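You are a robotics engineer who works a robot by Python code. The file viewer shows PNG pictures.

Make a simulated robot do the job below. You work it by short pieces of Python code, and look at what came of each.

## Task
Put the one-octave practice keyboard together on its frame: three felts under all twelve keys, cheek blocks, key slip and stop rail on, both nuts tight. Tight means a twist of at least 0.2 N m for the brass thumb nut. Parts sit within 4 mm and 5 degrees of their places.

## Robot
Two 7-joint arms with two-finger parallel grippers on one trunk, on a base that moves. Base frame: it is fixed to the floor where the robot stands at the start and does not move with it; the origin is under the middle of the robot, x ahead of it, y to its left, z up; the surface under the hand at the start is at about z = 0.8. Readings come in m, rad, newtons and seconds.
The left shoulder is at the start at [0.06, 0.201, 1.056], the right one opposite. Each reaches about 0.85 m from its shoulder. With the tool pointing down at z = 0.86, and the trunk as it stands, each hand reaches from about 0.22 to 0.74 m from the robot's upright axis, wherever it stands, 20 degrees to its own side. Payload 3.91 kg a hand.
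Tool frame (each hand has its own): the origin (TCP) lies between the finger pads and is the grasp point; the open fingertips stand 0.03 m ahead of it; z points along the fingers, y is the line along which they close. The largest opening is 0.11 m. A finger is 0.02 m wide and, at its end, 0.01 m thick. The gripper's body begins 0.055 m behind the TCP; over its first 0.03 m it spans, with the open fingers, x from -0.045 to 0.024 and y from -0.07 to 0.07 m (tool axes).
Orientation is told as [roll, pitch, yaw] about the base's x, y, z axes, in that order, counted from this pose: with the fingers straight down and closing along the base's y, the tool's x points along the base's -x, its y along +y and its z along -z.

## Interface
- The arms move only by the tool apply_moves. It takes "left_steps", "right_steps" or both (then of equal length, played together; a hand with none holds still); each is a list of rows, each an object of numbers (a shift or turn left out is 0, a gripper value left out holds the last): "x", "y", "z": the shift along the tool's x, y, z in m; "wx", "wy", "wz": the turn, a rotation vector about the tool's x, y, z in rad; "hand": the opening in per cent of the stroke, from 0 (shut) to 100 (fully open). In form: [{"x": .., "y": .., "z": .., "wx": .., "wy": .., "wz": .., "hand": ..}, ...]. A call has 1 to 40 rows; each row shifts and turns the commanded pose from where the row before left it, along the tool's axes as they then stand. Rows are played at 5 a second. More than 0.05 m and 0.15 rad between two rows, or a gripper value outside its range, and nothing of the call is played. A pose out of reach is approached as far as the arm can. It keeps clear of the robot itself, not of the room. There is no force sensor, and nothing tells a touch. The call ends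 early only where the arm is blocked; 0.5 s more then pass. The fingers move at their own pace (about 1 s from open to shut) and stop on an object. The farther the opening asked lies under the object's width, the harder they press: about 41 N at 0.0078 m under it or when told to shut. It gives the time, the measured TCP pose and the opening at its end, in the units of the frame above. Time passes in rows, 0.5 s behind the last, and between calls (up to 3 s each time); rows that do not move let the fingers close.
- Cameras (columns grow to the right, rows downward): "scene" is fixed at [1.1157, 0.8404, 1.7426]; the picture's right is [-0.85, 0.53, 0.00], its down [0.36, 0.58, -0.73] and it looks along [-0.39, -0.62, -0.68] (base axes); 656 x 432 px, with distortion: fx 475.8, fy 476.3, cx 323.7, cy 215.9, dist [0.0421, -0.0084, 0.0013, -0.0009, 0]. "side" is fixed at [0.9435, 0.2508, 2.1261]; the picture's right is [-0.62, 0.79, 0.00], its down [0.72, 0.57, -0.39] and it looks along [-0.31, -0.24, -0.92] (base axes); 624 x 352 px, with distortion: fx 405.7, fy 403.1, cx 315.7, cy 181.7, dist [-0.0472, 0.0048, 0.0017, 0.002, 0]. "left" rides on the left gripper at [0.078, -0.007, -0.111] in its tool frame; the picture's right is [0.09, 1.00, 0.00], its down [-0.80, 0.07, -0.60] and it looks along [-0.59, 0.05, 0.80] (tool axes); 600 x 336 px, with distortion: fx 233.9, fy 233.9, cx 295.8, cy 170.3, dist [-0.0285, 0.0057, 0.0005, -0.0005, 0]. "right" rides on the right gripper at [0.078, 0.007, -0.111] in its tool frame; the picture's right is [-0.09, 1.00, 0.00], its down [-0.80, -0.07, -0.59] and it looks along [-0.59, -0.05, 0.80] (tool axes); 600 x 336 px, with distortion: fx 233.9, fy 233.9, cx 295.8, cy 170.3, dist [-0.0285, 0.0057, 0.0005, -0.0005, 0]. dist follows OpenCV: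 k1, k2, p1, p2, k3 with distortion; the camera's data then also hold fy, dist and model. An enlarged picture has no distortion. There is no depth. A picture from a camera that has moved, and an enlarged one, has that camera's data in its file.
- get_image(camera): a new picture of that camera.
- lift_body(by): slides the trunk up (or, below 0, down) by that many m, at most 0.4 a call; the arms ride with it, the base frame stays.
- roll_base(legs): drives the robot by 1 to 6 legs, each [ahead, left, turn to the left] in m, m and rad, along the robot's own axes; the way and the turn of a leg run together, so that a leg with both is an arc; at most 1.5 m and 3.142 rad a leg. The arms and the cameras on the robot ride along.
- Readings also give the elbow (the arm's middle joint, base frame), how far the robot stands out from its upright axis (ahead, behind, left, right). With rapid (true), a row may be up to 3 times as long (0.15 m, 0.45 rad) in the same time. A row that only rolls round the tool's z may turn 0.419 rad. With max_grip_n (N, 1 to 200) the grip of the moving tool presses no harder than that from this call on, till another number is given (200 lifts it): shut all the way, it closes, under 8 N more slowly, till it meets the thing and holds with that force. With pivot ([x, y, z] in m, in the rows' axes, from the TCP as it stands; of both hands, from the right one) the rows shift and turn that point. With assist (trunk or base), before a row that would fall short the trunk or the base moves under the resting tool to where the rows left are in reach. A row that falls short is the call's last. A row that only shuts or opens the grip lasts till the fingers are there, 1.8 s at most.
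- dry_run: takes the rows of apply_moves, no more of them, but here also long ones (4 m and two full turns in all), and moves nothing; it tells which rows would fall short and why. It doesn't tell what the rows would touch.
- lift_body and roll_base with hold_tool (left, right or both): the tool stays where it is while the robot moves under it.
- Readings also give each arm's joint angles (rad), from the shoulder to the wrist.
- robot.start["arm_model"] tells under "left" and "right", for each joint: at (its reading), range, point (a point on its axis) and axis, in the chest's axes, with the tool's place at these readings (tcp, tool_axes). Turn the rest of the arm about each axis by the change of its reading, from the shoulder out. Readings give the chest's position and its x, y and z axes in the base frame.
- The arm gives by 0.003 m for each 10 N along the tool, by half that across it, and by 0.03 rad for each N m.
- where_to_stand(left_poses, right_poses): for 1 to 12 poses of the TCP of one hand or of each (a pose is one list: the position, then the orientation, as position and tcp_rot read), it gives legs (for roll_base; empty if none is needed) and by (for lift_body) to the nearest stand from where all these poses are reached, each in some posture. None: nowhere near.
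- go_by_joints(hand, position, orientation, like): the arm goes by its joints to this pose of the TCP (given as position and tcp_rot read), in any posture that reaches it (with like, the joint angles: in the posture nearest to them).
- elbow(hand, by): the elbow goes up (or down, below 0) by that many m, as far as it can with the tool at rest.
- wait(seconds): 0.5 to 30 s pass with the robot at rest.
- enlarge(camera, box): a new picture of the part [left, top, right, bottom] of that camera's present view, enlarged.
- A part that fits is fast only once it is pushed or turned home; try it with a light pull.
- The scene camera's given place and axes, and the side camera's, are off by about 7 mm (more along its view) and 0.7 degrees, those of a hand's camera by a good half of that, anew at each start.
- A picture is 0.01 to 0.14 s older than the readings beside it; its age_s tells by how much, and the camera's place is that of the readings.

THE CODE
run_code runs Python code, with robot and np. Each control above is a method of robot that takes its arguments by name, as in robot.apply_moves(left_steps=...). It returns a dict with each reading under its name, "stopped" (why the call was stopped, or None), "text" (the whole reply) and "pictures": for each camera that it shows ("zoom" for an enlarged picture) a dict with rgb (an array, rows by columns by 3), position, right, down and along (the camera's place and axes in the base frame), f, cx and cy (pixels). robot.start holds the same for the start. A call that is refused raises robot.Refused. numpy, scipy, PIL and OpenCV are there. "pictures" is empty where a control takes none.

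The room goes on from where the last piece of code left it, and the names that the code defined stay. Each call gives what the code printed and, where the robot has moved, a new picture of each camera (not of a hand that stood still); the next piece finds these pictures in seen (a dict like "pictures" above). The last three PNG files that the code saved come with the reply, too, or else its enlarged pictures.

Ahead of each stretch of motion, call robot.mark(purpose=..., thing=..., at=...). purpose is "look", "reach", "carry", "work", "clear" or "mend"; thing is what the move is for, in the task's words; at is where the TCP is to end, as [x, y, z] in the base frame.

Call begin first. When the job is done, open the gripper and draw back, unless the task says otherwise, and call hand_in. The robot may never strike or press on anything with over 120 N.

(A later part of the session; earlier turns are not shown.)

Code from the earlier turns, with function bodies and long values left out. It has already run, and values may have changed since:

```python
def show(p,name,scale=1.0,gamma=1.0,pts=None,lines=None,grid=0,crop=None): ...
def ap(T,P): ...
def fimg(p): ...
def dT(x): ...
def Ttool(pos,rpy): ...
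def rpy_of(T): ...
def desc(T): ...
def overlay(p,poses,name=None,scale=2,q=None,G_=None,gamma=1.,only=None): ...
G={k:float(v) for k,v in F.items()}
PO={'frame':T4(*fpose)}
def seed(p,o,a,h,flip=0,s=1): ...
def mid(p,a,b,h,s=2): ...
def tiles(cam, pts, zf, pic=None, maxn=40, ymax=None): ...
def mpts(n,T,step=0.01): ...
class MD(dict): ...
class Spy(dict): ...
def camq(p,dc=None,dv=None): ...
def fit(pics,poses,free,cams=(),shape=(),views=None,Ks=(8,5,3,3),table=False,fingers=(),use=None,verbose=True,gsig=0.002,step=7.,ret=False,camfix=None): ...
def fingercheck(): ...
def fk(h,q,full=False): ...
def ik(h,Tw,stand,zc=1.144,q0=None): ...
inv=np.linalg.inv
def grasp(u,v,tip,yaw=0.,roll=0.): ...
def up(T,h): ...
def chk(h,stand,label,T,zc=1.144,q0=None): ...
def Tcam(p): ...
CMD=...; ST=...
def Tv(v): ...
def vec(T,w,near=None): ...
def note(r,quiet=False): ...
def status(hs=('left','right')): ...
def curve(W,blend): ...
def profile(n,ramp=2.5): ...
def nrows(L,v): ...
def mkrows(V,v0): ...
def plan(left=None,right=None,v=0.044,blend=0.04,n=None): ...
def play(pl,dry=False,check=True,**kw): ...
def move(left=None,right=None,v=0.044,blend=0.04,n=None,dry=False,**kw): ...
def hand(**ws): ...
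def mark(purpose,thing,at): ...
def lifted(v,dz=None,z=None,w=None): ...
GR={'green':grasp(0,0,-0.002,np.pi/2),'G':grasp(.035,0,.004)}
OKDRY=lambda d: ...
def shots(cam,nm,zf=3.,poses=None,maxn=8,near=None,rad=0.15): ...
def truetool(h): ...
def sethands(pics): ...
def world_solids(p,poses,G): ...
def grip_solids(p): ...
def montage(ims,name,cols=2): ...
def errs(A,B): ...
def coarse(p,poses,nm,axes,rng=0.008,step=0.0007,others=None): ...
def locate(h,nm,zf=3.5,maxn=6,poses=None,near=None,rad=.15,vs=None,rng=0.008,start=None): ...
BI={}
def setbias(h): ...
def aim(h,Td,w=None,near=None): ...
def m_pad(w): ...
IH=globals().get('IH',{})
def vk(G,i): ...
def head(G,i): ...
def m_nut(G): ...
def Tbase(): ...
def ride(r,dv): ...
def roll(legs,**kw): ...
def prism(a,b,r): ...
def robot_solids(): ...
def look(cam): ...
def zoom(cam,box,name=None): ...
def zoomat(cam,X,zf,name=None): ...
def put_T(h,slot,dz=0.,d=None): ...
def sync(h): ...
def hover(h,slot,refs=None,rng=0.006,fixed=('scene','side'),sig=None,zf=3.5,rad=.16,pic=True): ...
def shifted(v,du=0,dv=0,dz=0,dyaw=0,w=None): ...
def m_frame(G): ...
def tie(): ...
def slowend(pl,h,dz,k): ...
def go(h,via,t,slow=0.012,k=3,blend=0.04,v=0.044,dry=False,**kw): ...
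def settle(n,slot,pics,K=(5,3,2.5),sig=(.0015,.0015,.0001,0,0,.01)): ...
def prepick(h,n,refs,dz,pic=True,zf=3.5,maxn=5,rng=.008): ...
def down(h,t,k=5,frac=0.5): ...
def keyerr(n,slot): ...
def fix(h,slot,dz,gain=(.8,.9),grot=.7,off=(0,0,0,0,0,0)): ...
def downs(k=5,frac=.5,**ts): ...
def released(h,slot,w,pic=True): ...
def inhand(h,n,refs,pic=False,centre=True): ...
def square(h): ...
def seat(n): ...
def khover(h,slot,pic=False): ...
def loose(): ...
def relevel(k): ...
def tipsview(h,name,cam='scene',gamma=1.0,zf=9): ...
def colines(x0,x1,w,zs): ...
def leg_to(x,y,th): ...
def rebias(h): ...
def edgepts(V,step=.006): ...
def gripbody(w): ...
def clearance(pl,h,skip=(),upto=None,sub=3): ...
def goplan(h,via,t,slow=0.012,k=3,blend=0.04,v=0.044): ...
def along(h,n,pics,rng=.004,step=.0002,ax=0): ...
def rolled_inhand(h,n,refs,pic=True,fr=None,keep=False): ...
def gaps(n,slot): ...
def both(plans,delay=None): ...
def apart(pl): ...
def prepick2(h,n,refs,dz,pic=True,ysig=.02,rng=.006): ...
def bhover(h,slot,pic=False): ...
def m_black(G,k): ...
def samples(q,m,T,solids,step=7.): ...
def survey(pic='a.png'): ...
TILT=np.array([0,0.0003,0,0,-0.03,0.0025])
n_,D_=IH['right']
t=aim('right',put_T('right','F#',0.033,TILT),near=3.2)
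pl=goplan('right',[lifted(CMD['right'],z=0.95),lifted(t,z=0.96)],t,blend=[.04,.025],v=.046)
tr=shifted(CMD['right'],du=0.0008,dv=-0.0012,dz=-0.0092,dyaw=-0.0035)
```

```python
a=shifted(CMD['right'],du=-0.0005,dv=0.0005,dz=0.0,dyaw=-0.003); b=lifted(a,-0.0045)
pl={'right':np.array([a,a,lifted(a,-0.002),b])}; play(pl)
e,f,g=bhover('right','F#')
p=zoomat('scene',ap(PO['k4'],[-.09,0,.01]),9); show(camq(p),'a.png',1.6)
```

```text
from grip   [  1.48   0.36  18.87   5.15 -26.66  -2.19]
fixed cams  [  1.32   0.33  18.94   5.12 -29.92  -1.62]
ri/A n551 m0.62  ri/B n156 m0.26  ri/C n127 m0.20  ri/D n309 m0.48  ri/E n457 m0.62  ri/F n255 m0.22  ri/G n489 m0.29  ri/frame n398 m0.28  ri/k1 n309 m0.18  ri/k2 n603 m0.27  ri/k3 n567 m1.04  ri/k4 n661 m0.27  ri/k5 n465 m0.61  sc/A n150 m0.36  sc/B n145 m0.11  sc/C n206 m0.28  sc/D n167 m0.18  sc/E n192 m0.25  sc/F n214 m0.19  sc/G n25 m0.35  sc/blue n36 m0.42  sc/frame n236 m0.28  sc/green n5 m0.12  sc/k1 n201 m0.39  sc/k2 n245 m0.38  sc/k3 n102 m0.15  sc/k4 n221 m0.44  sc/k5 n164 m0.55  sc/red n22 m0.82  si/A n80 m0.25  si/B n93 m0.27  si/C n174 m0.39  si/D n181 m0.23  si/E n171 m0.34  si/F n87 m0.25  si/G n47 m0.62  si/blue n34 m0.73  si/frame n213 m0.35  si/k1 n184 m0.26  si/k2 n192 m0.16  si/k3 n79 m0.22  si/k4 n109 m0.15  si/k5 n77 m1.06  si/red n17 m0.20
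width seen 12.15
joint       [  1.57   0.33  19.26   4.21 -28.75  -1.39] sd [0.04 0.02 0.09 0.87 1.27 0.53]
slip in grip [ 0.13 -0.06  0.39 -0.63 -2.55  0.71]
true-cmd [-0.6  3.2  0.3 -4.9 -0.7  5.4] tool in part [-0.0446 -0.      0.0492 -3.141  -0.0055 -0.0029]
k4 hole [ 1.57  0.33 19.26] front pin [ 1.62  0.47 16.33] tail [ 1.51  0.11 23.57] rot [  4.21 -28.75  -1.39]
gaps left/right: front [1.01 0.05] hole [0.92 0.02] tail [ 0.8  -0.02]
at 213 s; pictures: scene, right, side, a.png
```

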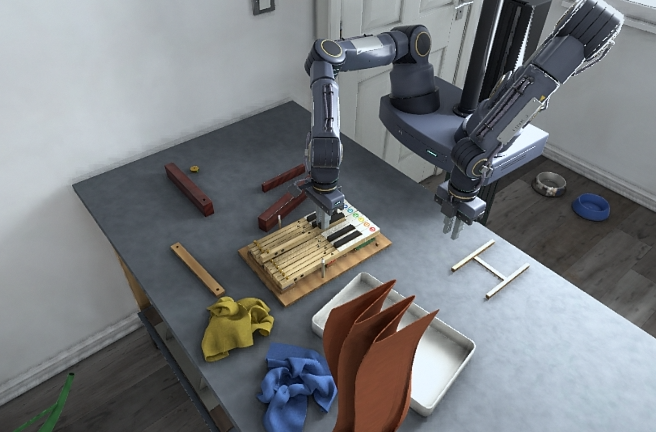

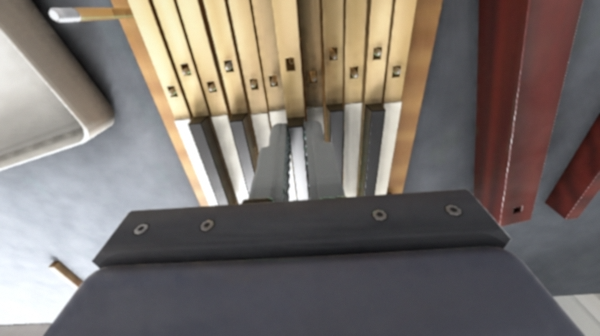

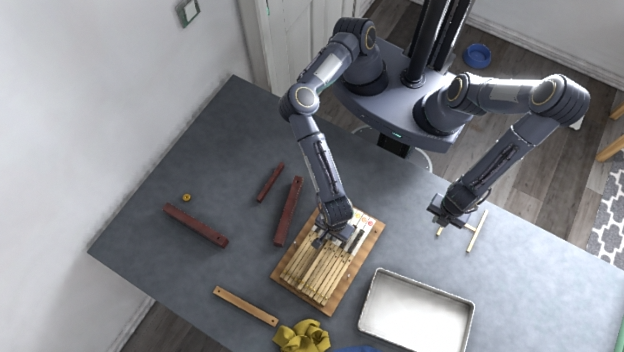

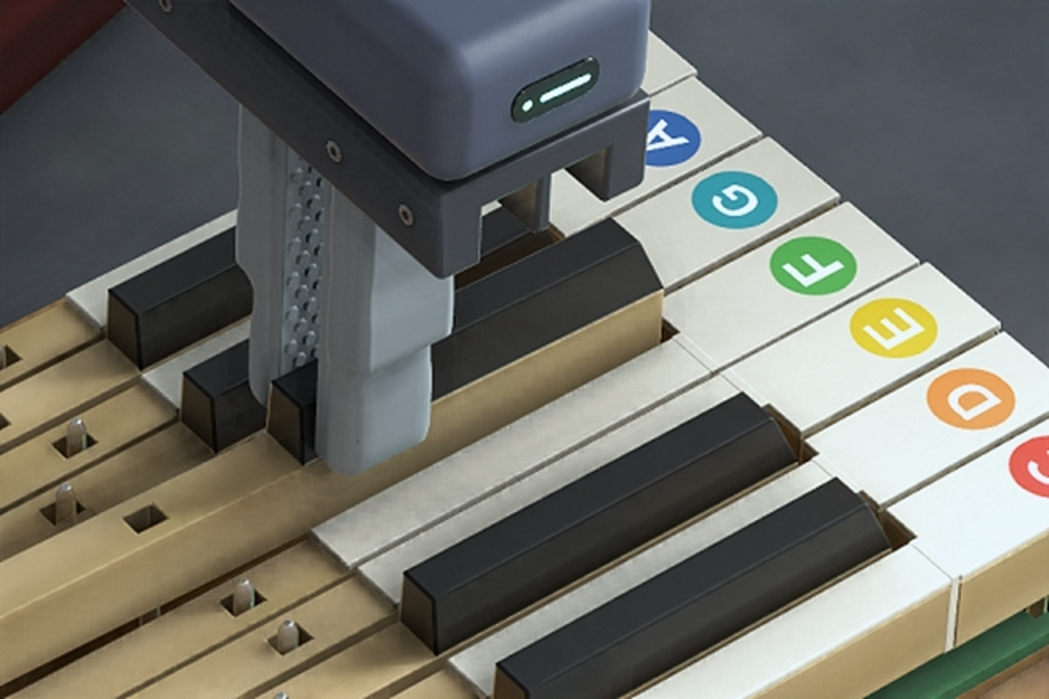

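```python
b=shifted(CMD['right'],du=-0.0009,dv=0.0,dz=-0.009,dyaw=0.0015); a=np.array(b); a[2]=CMD['right'][2]-0.001
move(right=[a,b],n=5,blend=.001)
e,f,g=bhover('right','F#')
montage([show(camq(zoomat(c,ap(PO['k4'],[.11,0,.01]),9)),None,1.2) for c in ('scene','side')],'a.png')
```

```text
from grip   [ -0.92  -0.54  11.27   7.29 -29.69   0.31]
fixed cams  [ -1.16  -0.45  10.6    7.26 -30.86  -0.59]
ri/A n458 m0.72  ri/B n139 m0.22  ri/C n146 m0.20  ri/D n259 m0.29  ri/E n473 m0.62  ri/F n491 m0.83  ri/G n634 m0.34  ri/frame n402 m0.16  ri/k1 n318 m0.18  ri/k2 n570 m0.20  ri/k3 n532 m0.81  ri/k4 n686 m0.23  ri/k5 n328 m0.69  sc/A n149 m0.32  sc/B n153 m0.14  sc/C n198 m0.22  sc/D n164 m0.20  sc/E n176 m0.23  sc/F n184 m0.37  sc/G n79 m0.43  sc/blue n44 m0.34  sc/frame n263 m0.24  sc/k1 n193 m0.42  sc/k2 n232 m0.41  sc/k3 n158 m0.44  sc/k4 n155 m0.53  sc/k5 n164 m0.53  sc/red n17 m0.84  si/A n80 m0.26  si/B n92 m0.23  si/C n171 m0.50  si/D n178 m0.18  si/E n173 m0.33  si/F n95 m0.29  si/G n50 m0.46  si/blue n32 m0.55  si/frame n214 m0.39  si/k1 n180 m0.49  si/k2 n190 m0.24  si/k3 n79 m0.34  si/k4 n105 m0.26  si/k5 n77 m0.78  si/red n18 m0.26
width seen 12.16
joint       [ -1.03  -0.48  11.07   6.37 -28.31   0.28] sd [0.04 0.02 0.1  0.87 1.35 0.53]
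slip in grip [-0.1   0.03 -0.26 -0.64  1.37 -0.13]
true-cmd [-2.1  2.   1.4 -7.   0.2  5.7] tool in part [-0.0445 -0.0001  0.0494 -3.1409 -0.0069 -0.0027]
k4 hole [-1.03 -0.48 11.07] front pin [-0.99 -0.5   8.18] tail [-1.1  -0.45 15.32] rot [  6.37 -28.31   0.28]
gaps left/right: front [ 2.28 -0.08] hole [1.85 0.08] tail [1.32 0.27]
at 215 s; pictures: scene, right, side, a.png
```

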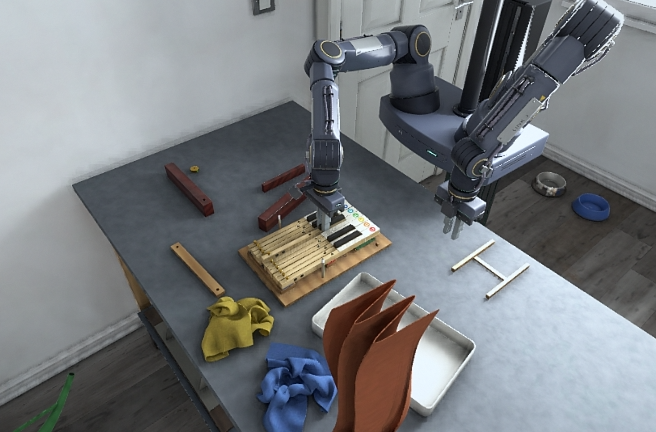

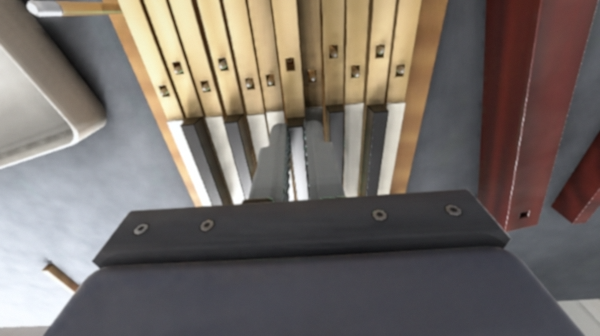

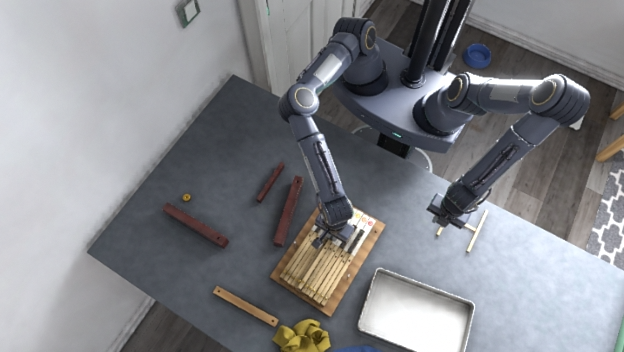

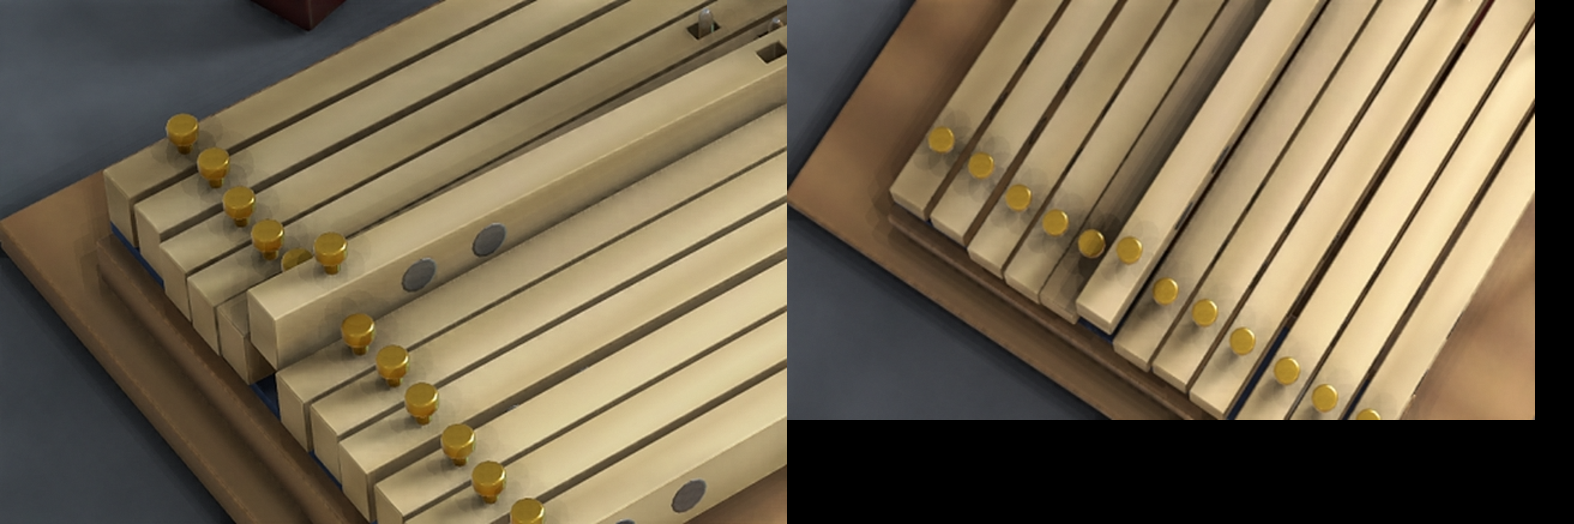

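```python
t=fix('right','F#',0.0009,gain=(.5,.7),grot=0.0)
S=PO['frame']@seat('F#'); ee=errs(PO['k4'],S)*1e-3
t=aim('right',S@dT(np.array([ee[0]+0.0005,ee[1]+0.0003,0.0009,ee[3],-0.002,ee[5]]))@inv(IH['right'][1])); print(t-CMD['right'])
move(right=[t],n=5)
e,f,g=bhover('right','F#')
tipsview('right','a.png')
```

```text
[ 0.0017  0.0005 -0.009   0.0001 -0.0263  0.0001  0.    ]
from grip   [-0.42 -0.44  0.9  -1.85 -1.62  0.34]
fixed cams  [-0.52 -0.44  0.47 -1.86 -3.55  0.03]
ri/A n435 m0.70  ri/B n214 m0.25  ri/C n161 m0.36  ri/D n197 m0.27  ri/E n530 m0.61  ri/F n779 m0.72  ri/G n681 m0.71  ri/frame n473 m0.23  ri/k1 n227 m0.11  ri/k2 n495 m0.21  ri/k3 n855 m0.62  ri/k4 n731 m0.32  ri/k5 n359 m0.65  sc/A n147 m0.34  sc/B n153 m0.15  sc/C n224 m0.30  sc/D n171 m0.33  sc/E n176 m0.28  sc/F n174 m0.87  sc/G n80 m1.14  sc/blue n49 m0.46  sc/frame n284 m0.21  sc/k1 n207 m0.39  sc/k2 n232 m0.39  sc/k3 n158 m0.39  sc/k4 n150 m0.60  sc/k5 n162 m0.55  sc/red n18 m0.86  si/A n76 m0.33  si/B n89 m0.34  si/C n180 m0.38  si/D n177 m0.20  si/E n148 m0.34  si/F n77 m0.38  si/G n76 m0.48  si/blue n36 m0.74  si/frame n214 m0.45  si/k1 n188 m0.34  si/k2 n178 m0.15  si/k3 n76 m0.46  si/k4 n80 m0.34  si/k5 n75 m1.00  si/red n18 m0.21
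width seen 11.88
joint       [-0.47 -0.39  0.9  -2.31 -2.71  0.56] sd [0.05 0.02 0.11 0.88 1.45 0.58]
slip in grip [-0.03  0.04 -0.03 -0.27 -1.02  0.23]
true-cmd [-2.   2.2  1.4  2.  -0.   5.8] tool in part [-0.0445 -0.0001  0.0494 -3.1413 -0.0059 -0.003 ]
k4 hole [-0.47 -0.39  0.9 ] front pin [-0.47 -0.44  0.62] tail [-0.47 -0.3   1.3 ] rot [-2.31 -2.71  0.56]
gaps left/right: front [ 2.04 -0.13] hole [ 1.66 -0.04] tail [1.18 0.06]
at 216 s; pictures: scene, right, side, a.png
```

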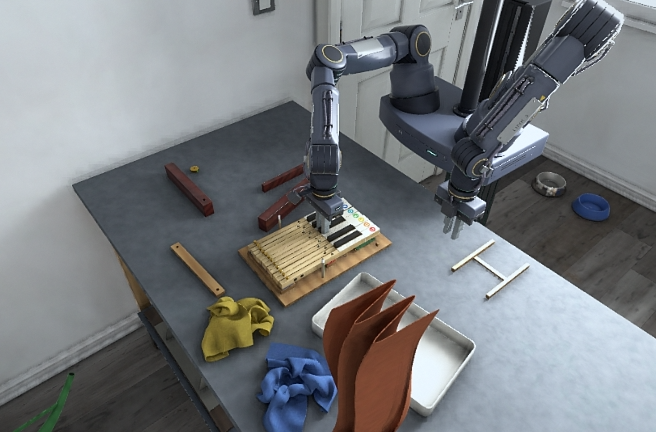

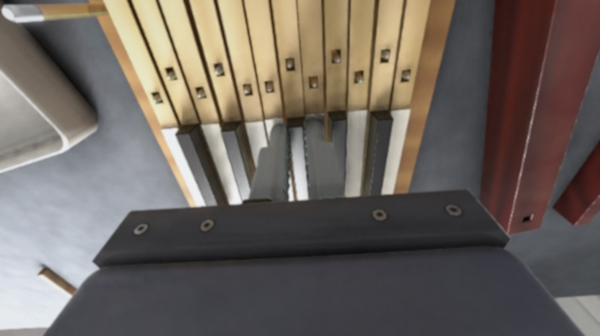

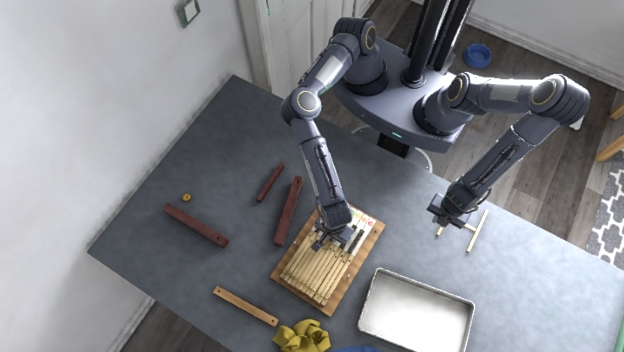

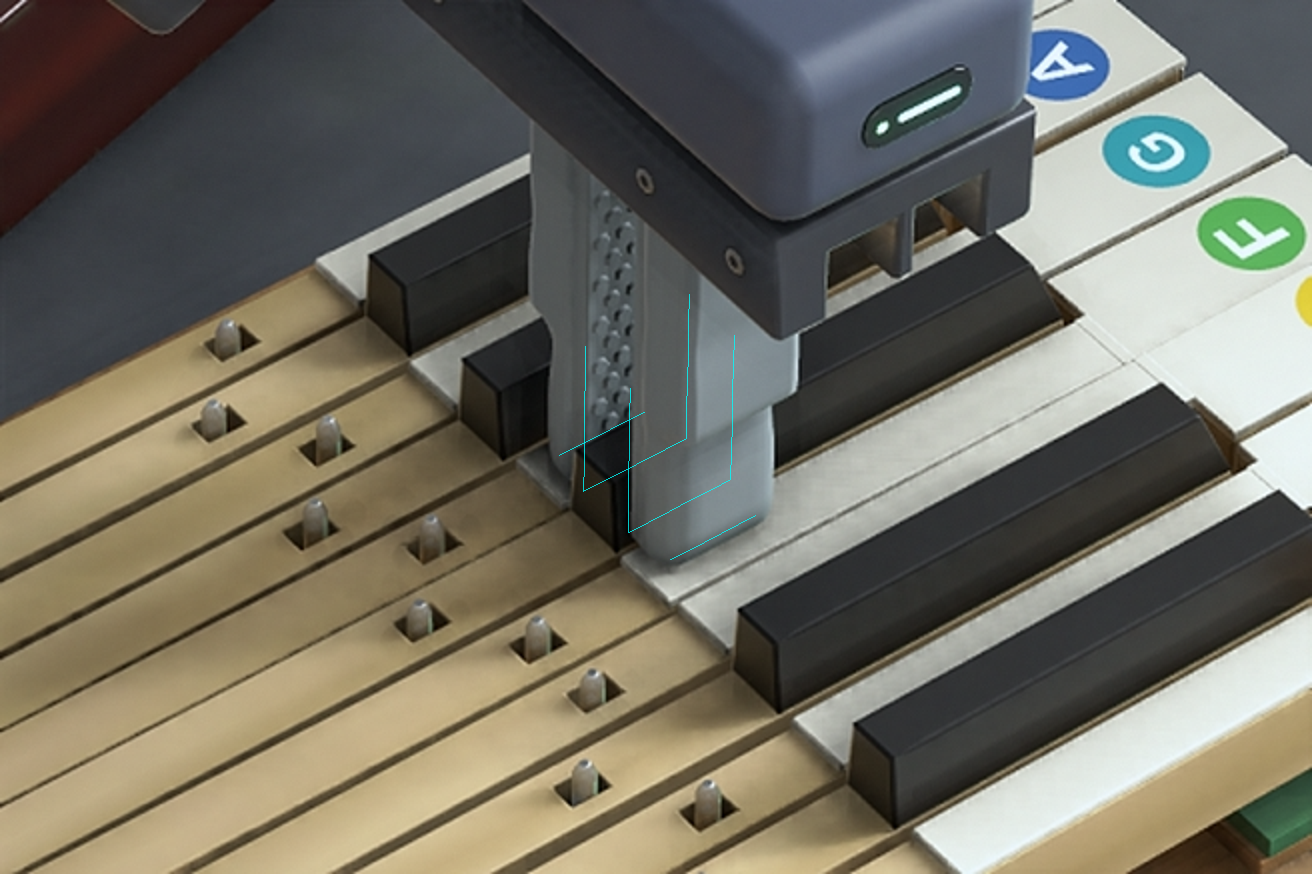

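```python
released('right','F#',0.015,pic=False)
GR['cheek1']=grasp(-.101,0,G['chh']-.007); GR['cheek2']=GR['cheek1'].copy()
T=shots('scene',['cheek1'],6,maxn=3)+shots('side',['cheek1'],6,maxn=3)
old=PO['cheek1'].copy(); fit(T,PO,{'cheek1':[.002,.002,0,0,0,.01]},Ks=(5,3,2),use=['cheek1']); print(errs(PO['cheek1'],old))
B0=BI['right'].copy(); BI['right']=np.array([-1.5,2.6,0.6,-1,-2,5])*1e-3
t=aim('right',up(PO['cheek1']@GR['cheek1'],0.020),w=0.046); print(t)
pl=goplan('right',[lifted(CMD['right'],z=0.90),lifted(CMD['right'],z=0.93),lifted(t,z=0.925)],t,blend=[.01,.025,.03],slow=.008,k=2)
B1=BI['right'].copy(); BI['right']=B0; clearance(pl,'right'); BI['right']=B1; d=play(pl,dry=True)
q=chk('right',(0.0615,-0.0329,0.081),'ch1',Tv(t),q0=np.array(ST['right_joint angles']))
montage([overlay(p,PO,scale=1) for p in T],'a.png')
```

```text
ri/A n232 m0.58  ri/B n155 m0.41  ri/C n128 m0.26  ri/D n178 m0.38  ri/E n235 m0.39  ri/F n540 m0.49  ri/G n365 m0.41  ri/frame n282 m0.23  ri/k1 n255 m0.21  ri/k2 n249 m0.28  ri/k3 n367 m0.43  ri/k5 n230 m0.59
right view [-1.82  0.9   0.07  1.    0.71  3.23] sd [0.03 0.03 0.05 0.48 1.09 0.31] true-cmd [-1.57  2.55  1.47 -1.58 -0.28  5.89]
ri/k4 n274 m0.24  sc/k4 n153 m0.39  si/k4 n76 m0.56
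k4 hole [-0.4  -0.36  0.34] front pin [-0.4  -0.38  0.44] tail [-0.4  -0.33  0.18] rot [-0.24  1.03  0.2 ]
sc/cheek1 n121 m0.20  si/cheek1 n383 m0.93
[0.24 0.04 0.   0.   0.   0.05]
[ 0.6386 -0.1055  0.8864  0.001   0.002   3.5284  0.046 ]
10 rows; gaps: hand-F 0.7 @0.0; hand-G 0.9 @0.0; hand-k4 1.9 @0.0; hand-k3 2.3 @0.0; hand-E 3.4 @0.0; hand-k2 13.4 @0.0; hand-cheek1 13.7 @10.0; hand-A 15.1 @1.0; hand-frame 18.9 @0.0; hand-red 21.1 @0.0; hand-k5 23.0 @0.0; hand-D 25.4 @0.0
10 rows; every row is in reach
right ch1          err 0.000 dist 0.517 yaw -158 q [ 0.29  1.26  0.74  1.29 -1.22  1.17 -2.66] elbow [ 0.45 -0.33  1.21]
at 217 s; pictures: scene, right, side, a.png
```

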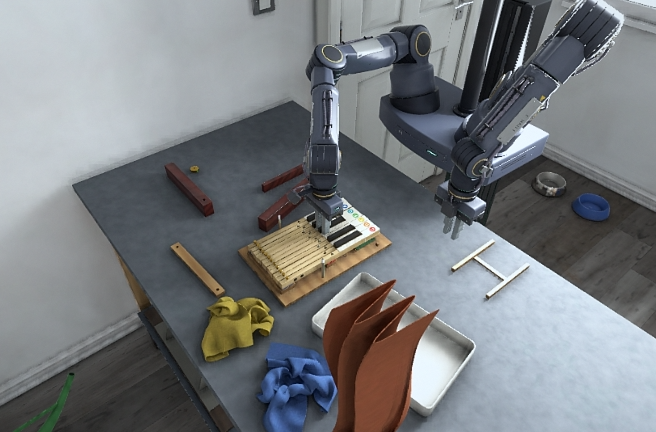

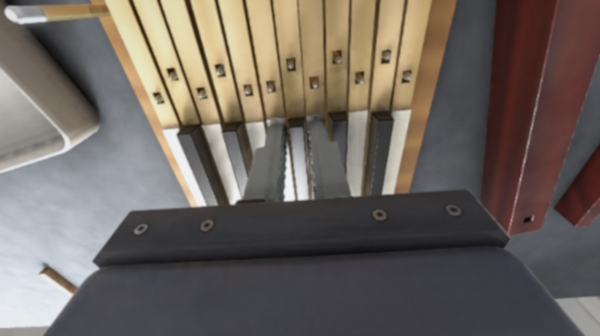

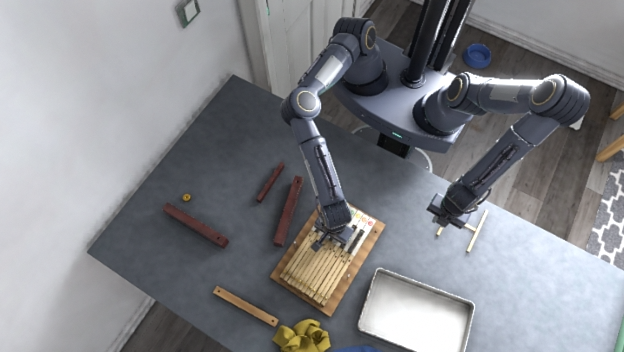

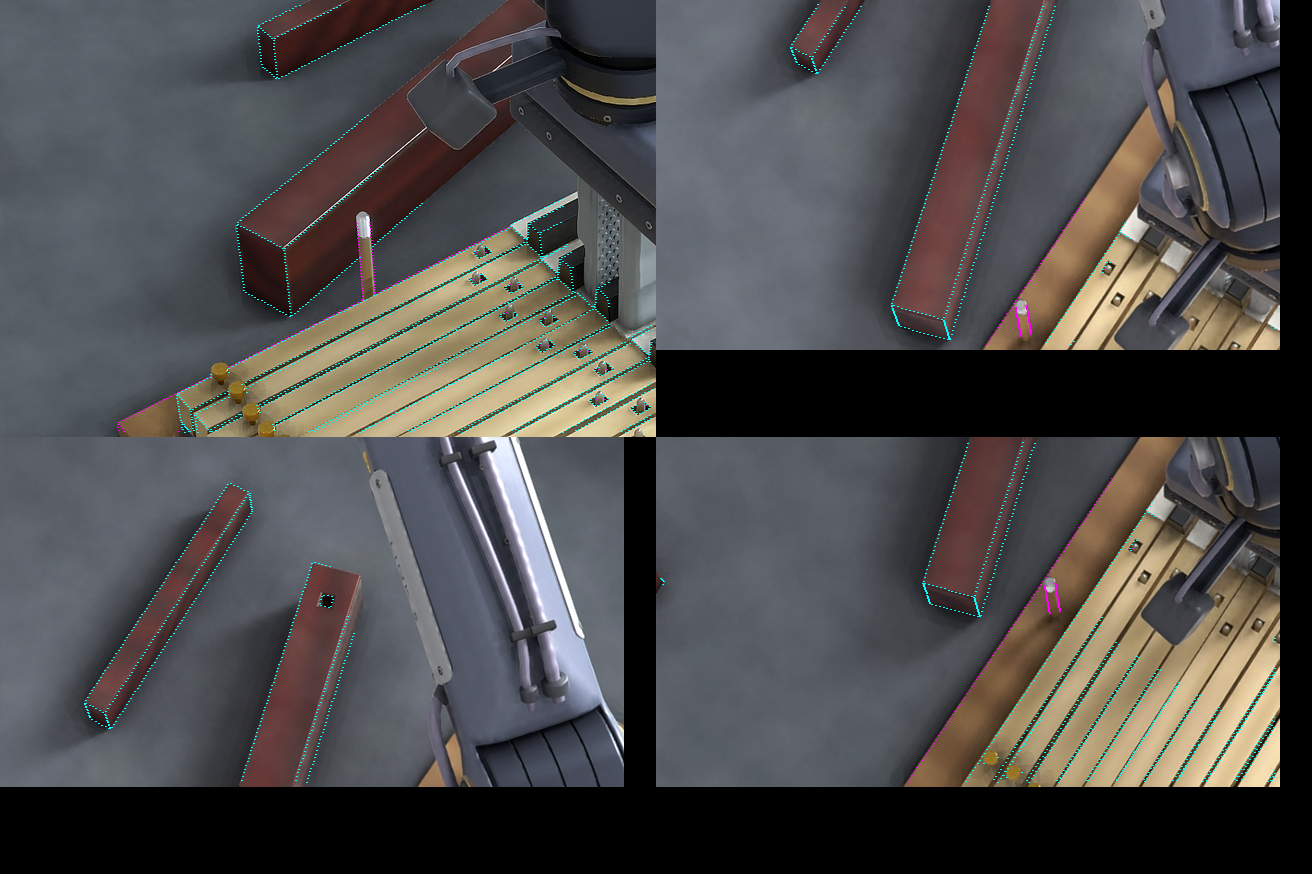

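```python
mark('reach','cheek block',aim('right',PO['cheek1']@GR['cheek1']))
play(pl); status(('right',))
survey('b.png')
T=prepick2('right','cheek1',['frame','B','A','slip'],0.020,ysig=.005)
```

```text
right at [ 0.637  -0.1035  0.8871  0.      0.004   3.5342  0.0461] minus cmd (mm,mrad) [-1.6  2.   0.7 -1.   2.   5.8] q [0.302, 1.271, 0.778, 1.295, -1.257, 1.192, -2.648] elbow [0.4528, -0.3288, 1.2068]
t 219.5 chest [0.061, -0.0341, 1.1452] base [0.059, -0.0334, 0.081]
C C hole [0.11 0.49 0.15] front pin [0.11 0.58 0.14] tail [0.11 0.39 0.15] rot [-0.06 -0.06 -0.67]
C# k1 hole [1.   0.24 0.42] front pin [1.   0.45 0.79] tail [ 1.   -0.05 -0.11] rot [-0.33  3.55 -1.97]
D D hole [0.36 0.56 0.3 ] front pin [0.36 0.61 0.41] tail [0.36 0.49 0.18] rot [-0.54  0.81 -0.42]
D# k2 hole [ 0.18 -0.32  0.39] front pin [0.18 0.28 0.7 ] tail [ 0.17 -1.21 -0.08] rot [-0.2   3.09 -5.92]
E E hole [-0.66 -0.17  0.26] front pin [-0.66  0.3   0.33] tail [-0.66 -0.67  0.19] rot [-1.14  0.49 -3.35]
F F hole [ 0.65 -0.38  0.25] front pin [ 0.65 -0.2   0.39] tail [ 0.65 -0.58  0.1 ] rot [ 0.    0.98 -1.31]
F# k4 hole [-0.51 -0.26  0.37] front pin [-0.51 -0.37  0.53] tail [-0.51 -0.11  0.12] rot [-0.24  1.66  1.05]
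G G hole [0.62 0.73 0.15] front pin [0.62 0.8  0.23] tail [0.62 0.65 0.06] rot [ 0.53  0.59 -0.53]
G# k3 hole [1.26 0.57 0.3 ] front pin [1.26 0.23 0.48] tail [1.26 1.07 0.04] rot [0.17 1.76 3.34]
A A hole [0.87 0.54 0.31] front pin [ 0.87 -0.33  0.32] tail [0.87 1.5  0.3 ] rot [-0.19  0.05  6.37]
A# k5 hole [-1.12 -0.39  0.13] front pin [-1.12 -0.79  0.13] tail [-1.12  0.2   0.12] rot [0.26 0.03 3.95]
B B hole [-0.87 -0.42  0.29] front pin [-0.87  0.16  0.37] tail [-0.87 -1.06  0.21] rot [ 0.03  0.56 -4.23]
sc/cheek1 n236 m0.22  si/cheek1 n116 m0.85
part moved [-0.19  0.03  0.06  0.    0.    0.66] tool vs wanted [0.27 0.16 0.31 1.05 6.42 1.69] true-cmd [-1.   2.7  0.3 -2.1  4.4  4. ]
at 220 s; pictures: scene, right, side, b.png, a.png
```

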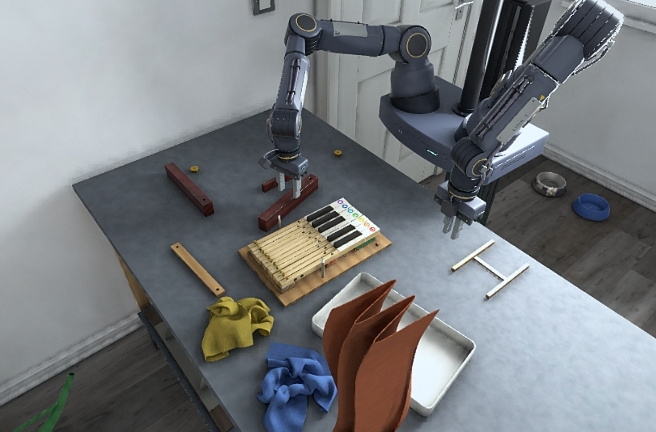

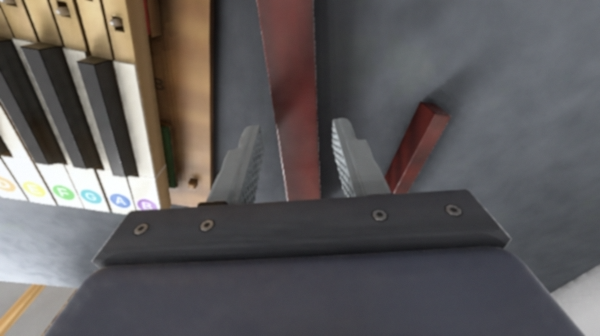

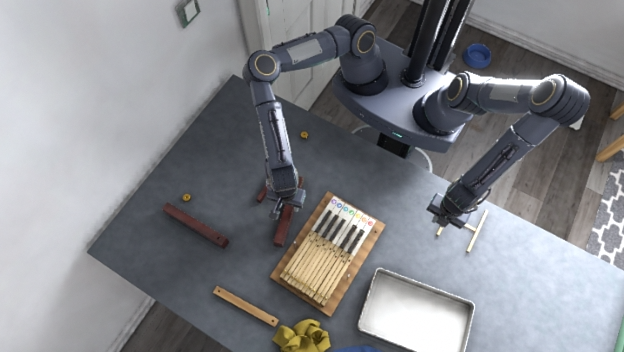

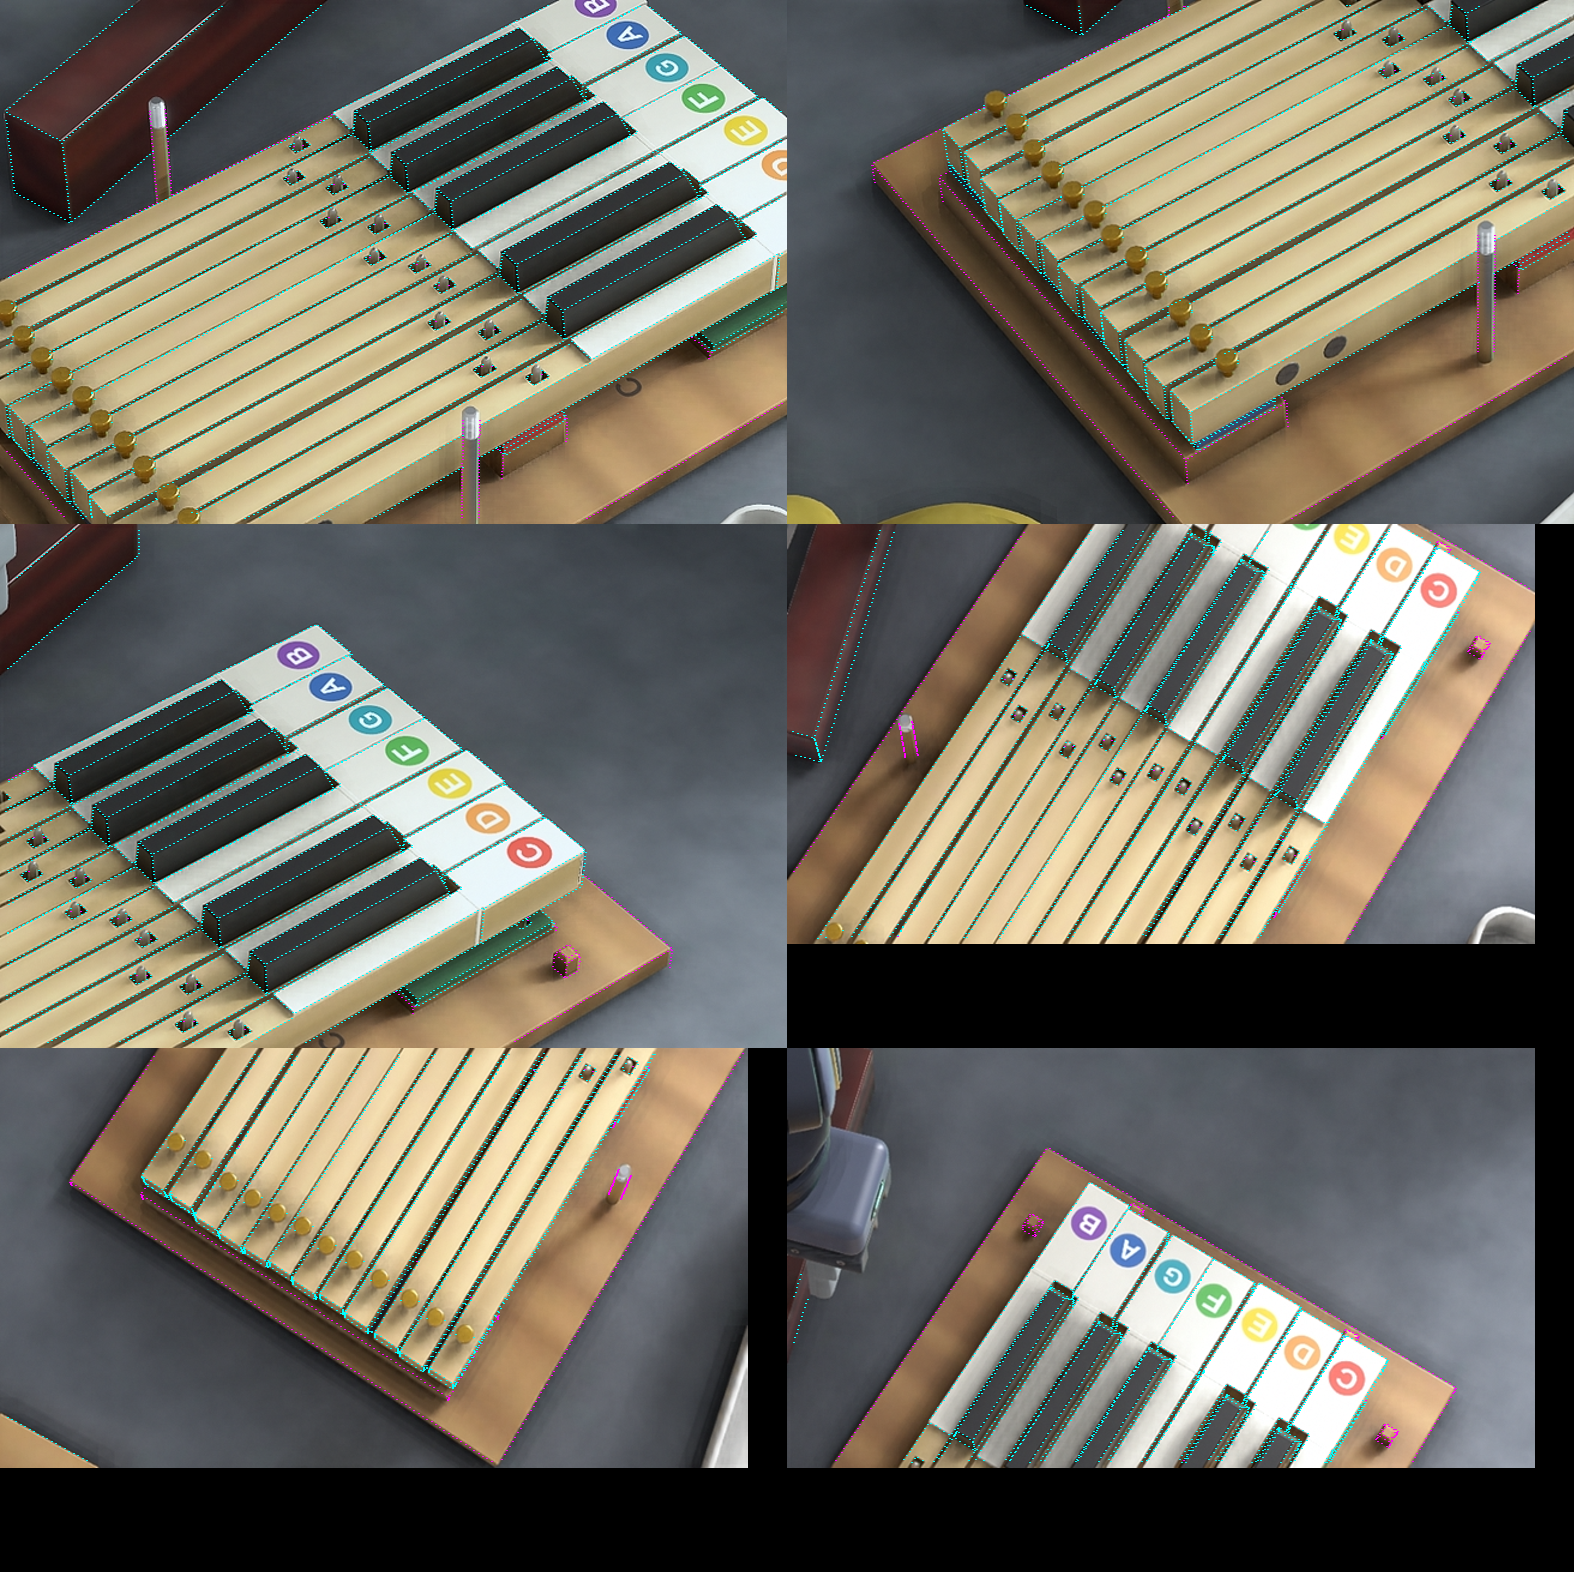

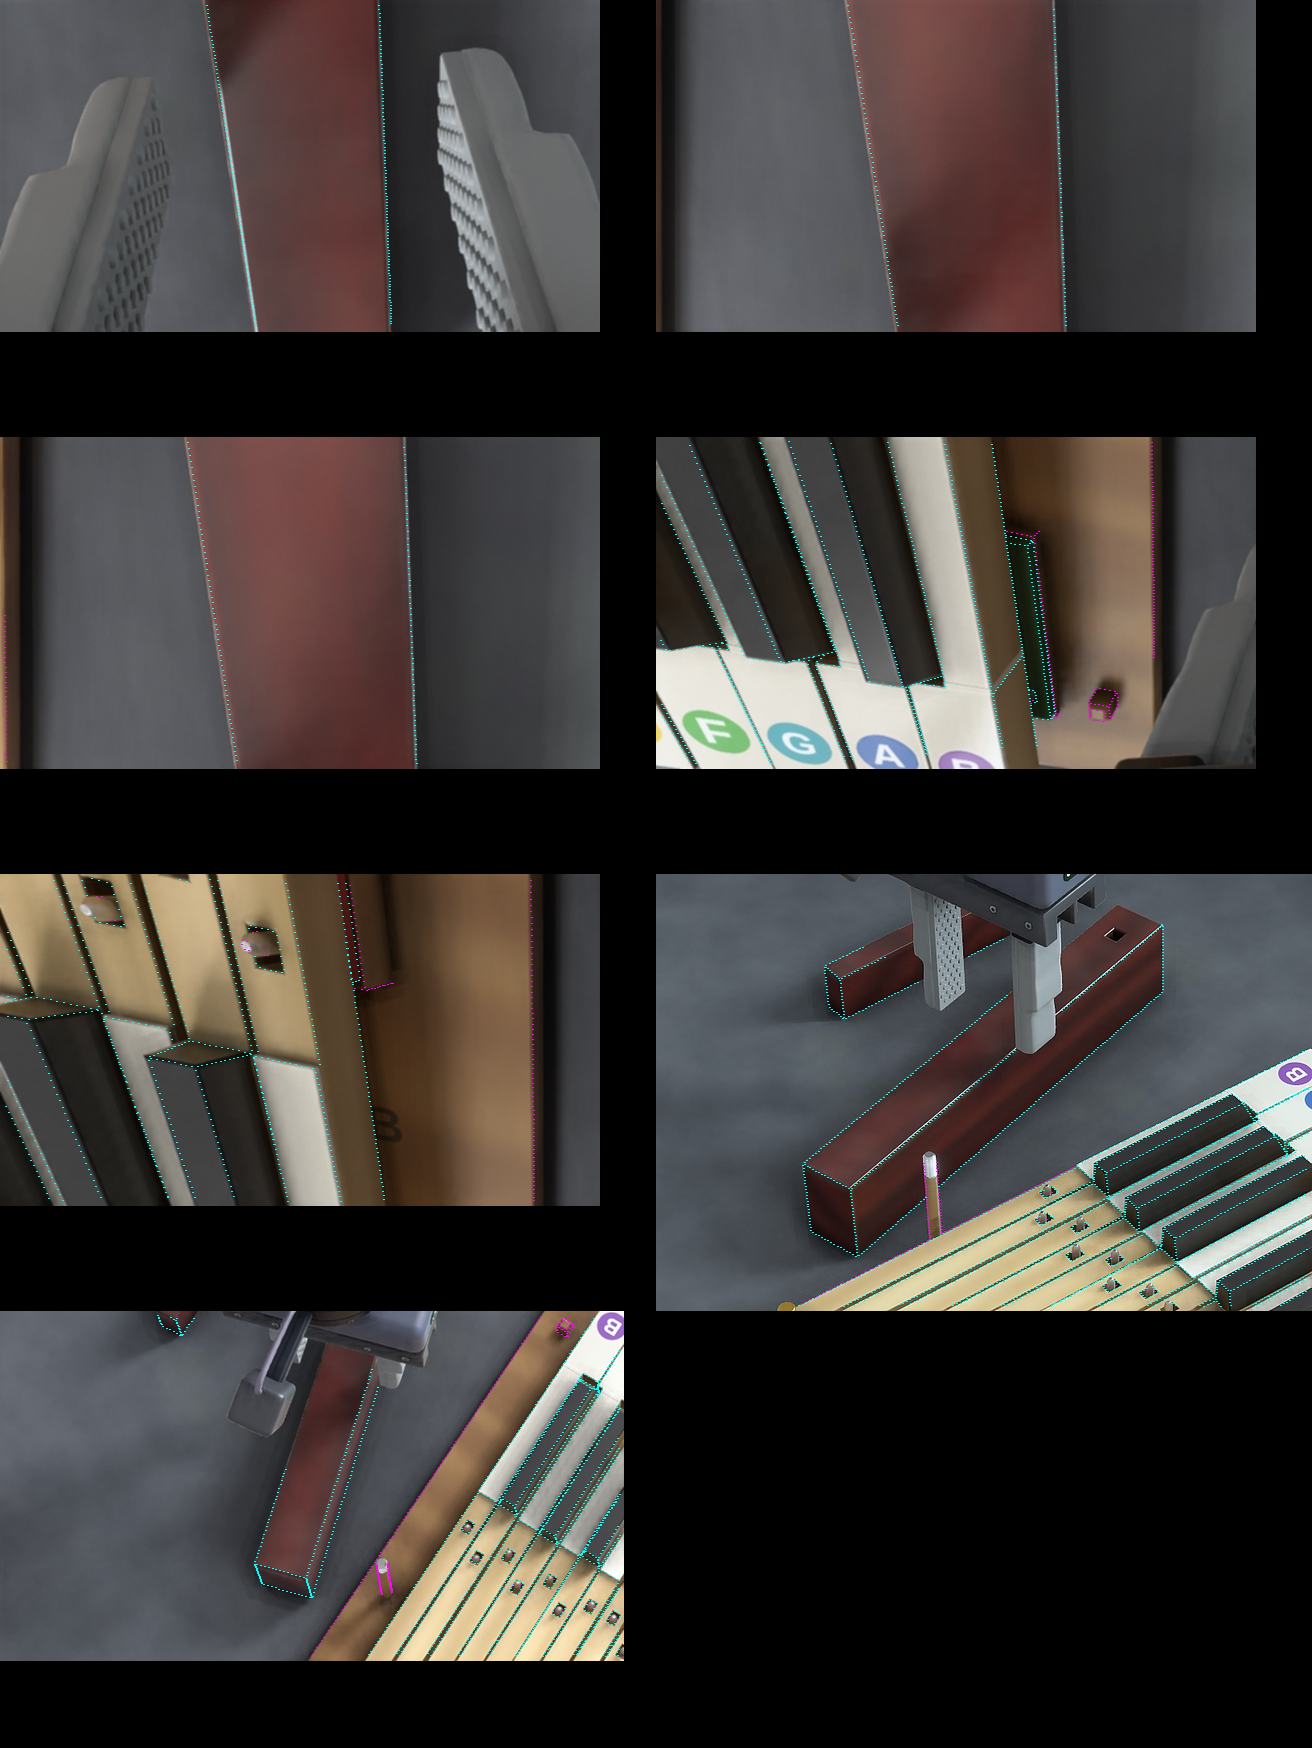

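```python
t=aim('right',PO['cheek1']@GR['cheek1']); t[3:5]=(t[3:5]+CMD['right'][3:5])/2; down('right',t,k=4)
T=prepick2('right','cheek1',['frame','B','slip'],0.,ysig=.003,rng=.003,pic=False)
e=errs(truetool('right'),PO['cheek1']@GR['cheek1']); print(e)
if abs(e[1])<3 and -1.2<e[2]<2.0:
    hand(right=0.0,max_grip_n=45); status(('right',))
    rolled_inhand('right','cheek1',['frame','B','slip'],keep=True,fr=[.001,.001,.0002,.002,.002,.02]); square('right')
ims=[]
for k in ('cheek1','cheek2'):
    for c in ('scene','side'): ims.append(overlay(zoomat(c,ap(PO[k],[0,0,.04]),12),PO,scale=1.2))
montage(ims,'a.png')
```

```text
sc/cheek1 n202 m0.25  si/cheek1 n92 m0.80
part moved [ 0.03 -0.   -0.    0.    0.    0.13] tool vs wanted [ 0.28 -0.21 -0.05 -4.58 -1.78  2.84] true-cmd [-0.9  3.   0.4  3.1 -0.6  1.3]
[ 0.28 -0.21 -0.05 -4.58 -1.78  2.84]
right at [ 0.6386 -0.1038  0.8682  0.001  -0.001   3.5322  0.0291] minus cmd (mm,mrad) [ 0.3  1.7  1.4 -0.5  0.2  2.1] q [0.305, 1.312, 0.773, 1.272, -1.286, 1.183, -2.644] elbow [0.4537, -0.3284, 1.1961]
t 221.8 chest [0.0608, -0.0342, 1.1447] base [0.059, -0.0334, 0.081]
along -0.004
ri/B n266 m0.74  ri/cheek1 n252 m0.58  ri/frame n176 m0.60  sc/B n162 m0.16  sc/cheek1 n173 m0.25  sc/frame n93 m0.44  sc/slip n28 m0.10  si/B n131 m0.34  si/cheek1 n85 m0.60  si/frame n107 m0.39  si/slip n4 m0.51
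right cheek1 grip 0.0291 tool vs planned grasp [-2.31 -0.18 -0.42 -5.8  -1.87  3.48] true-cmd [-0.3  2.9  0.9  2.4  1.5  1.4] part [ 0.547  -0.1403  0.7995 -0.0018  0.0022 -2.7482]
at 222 s; pictures: scene, right, side, c.png, a.png
```

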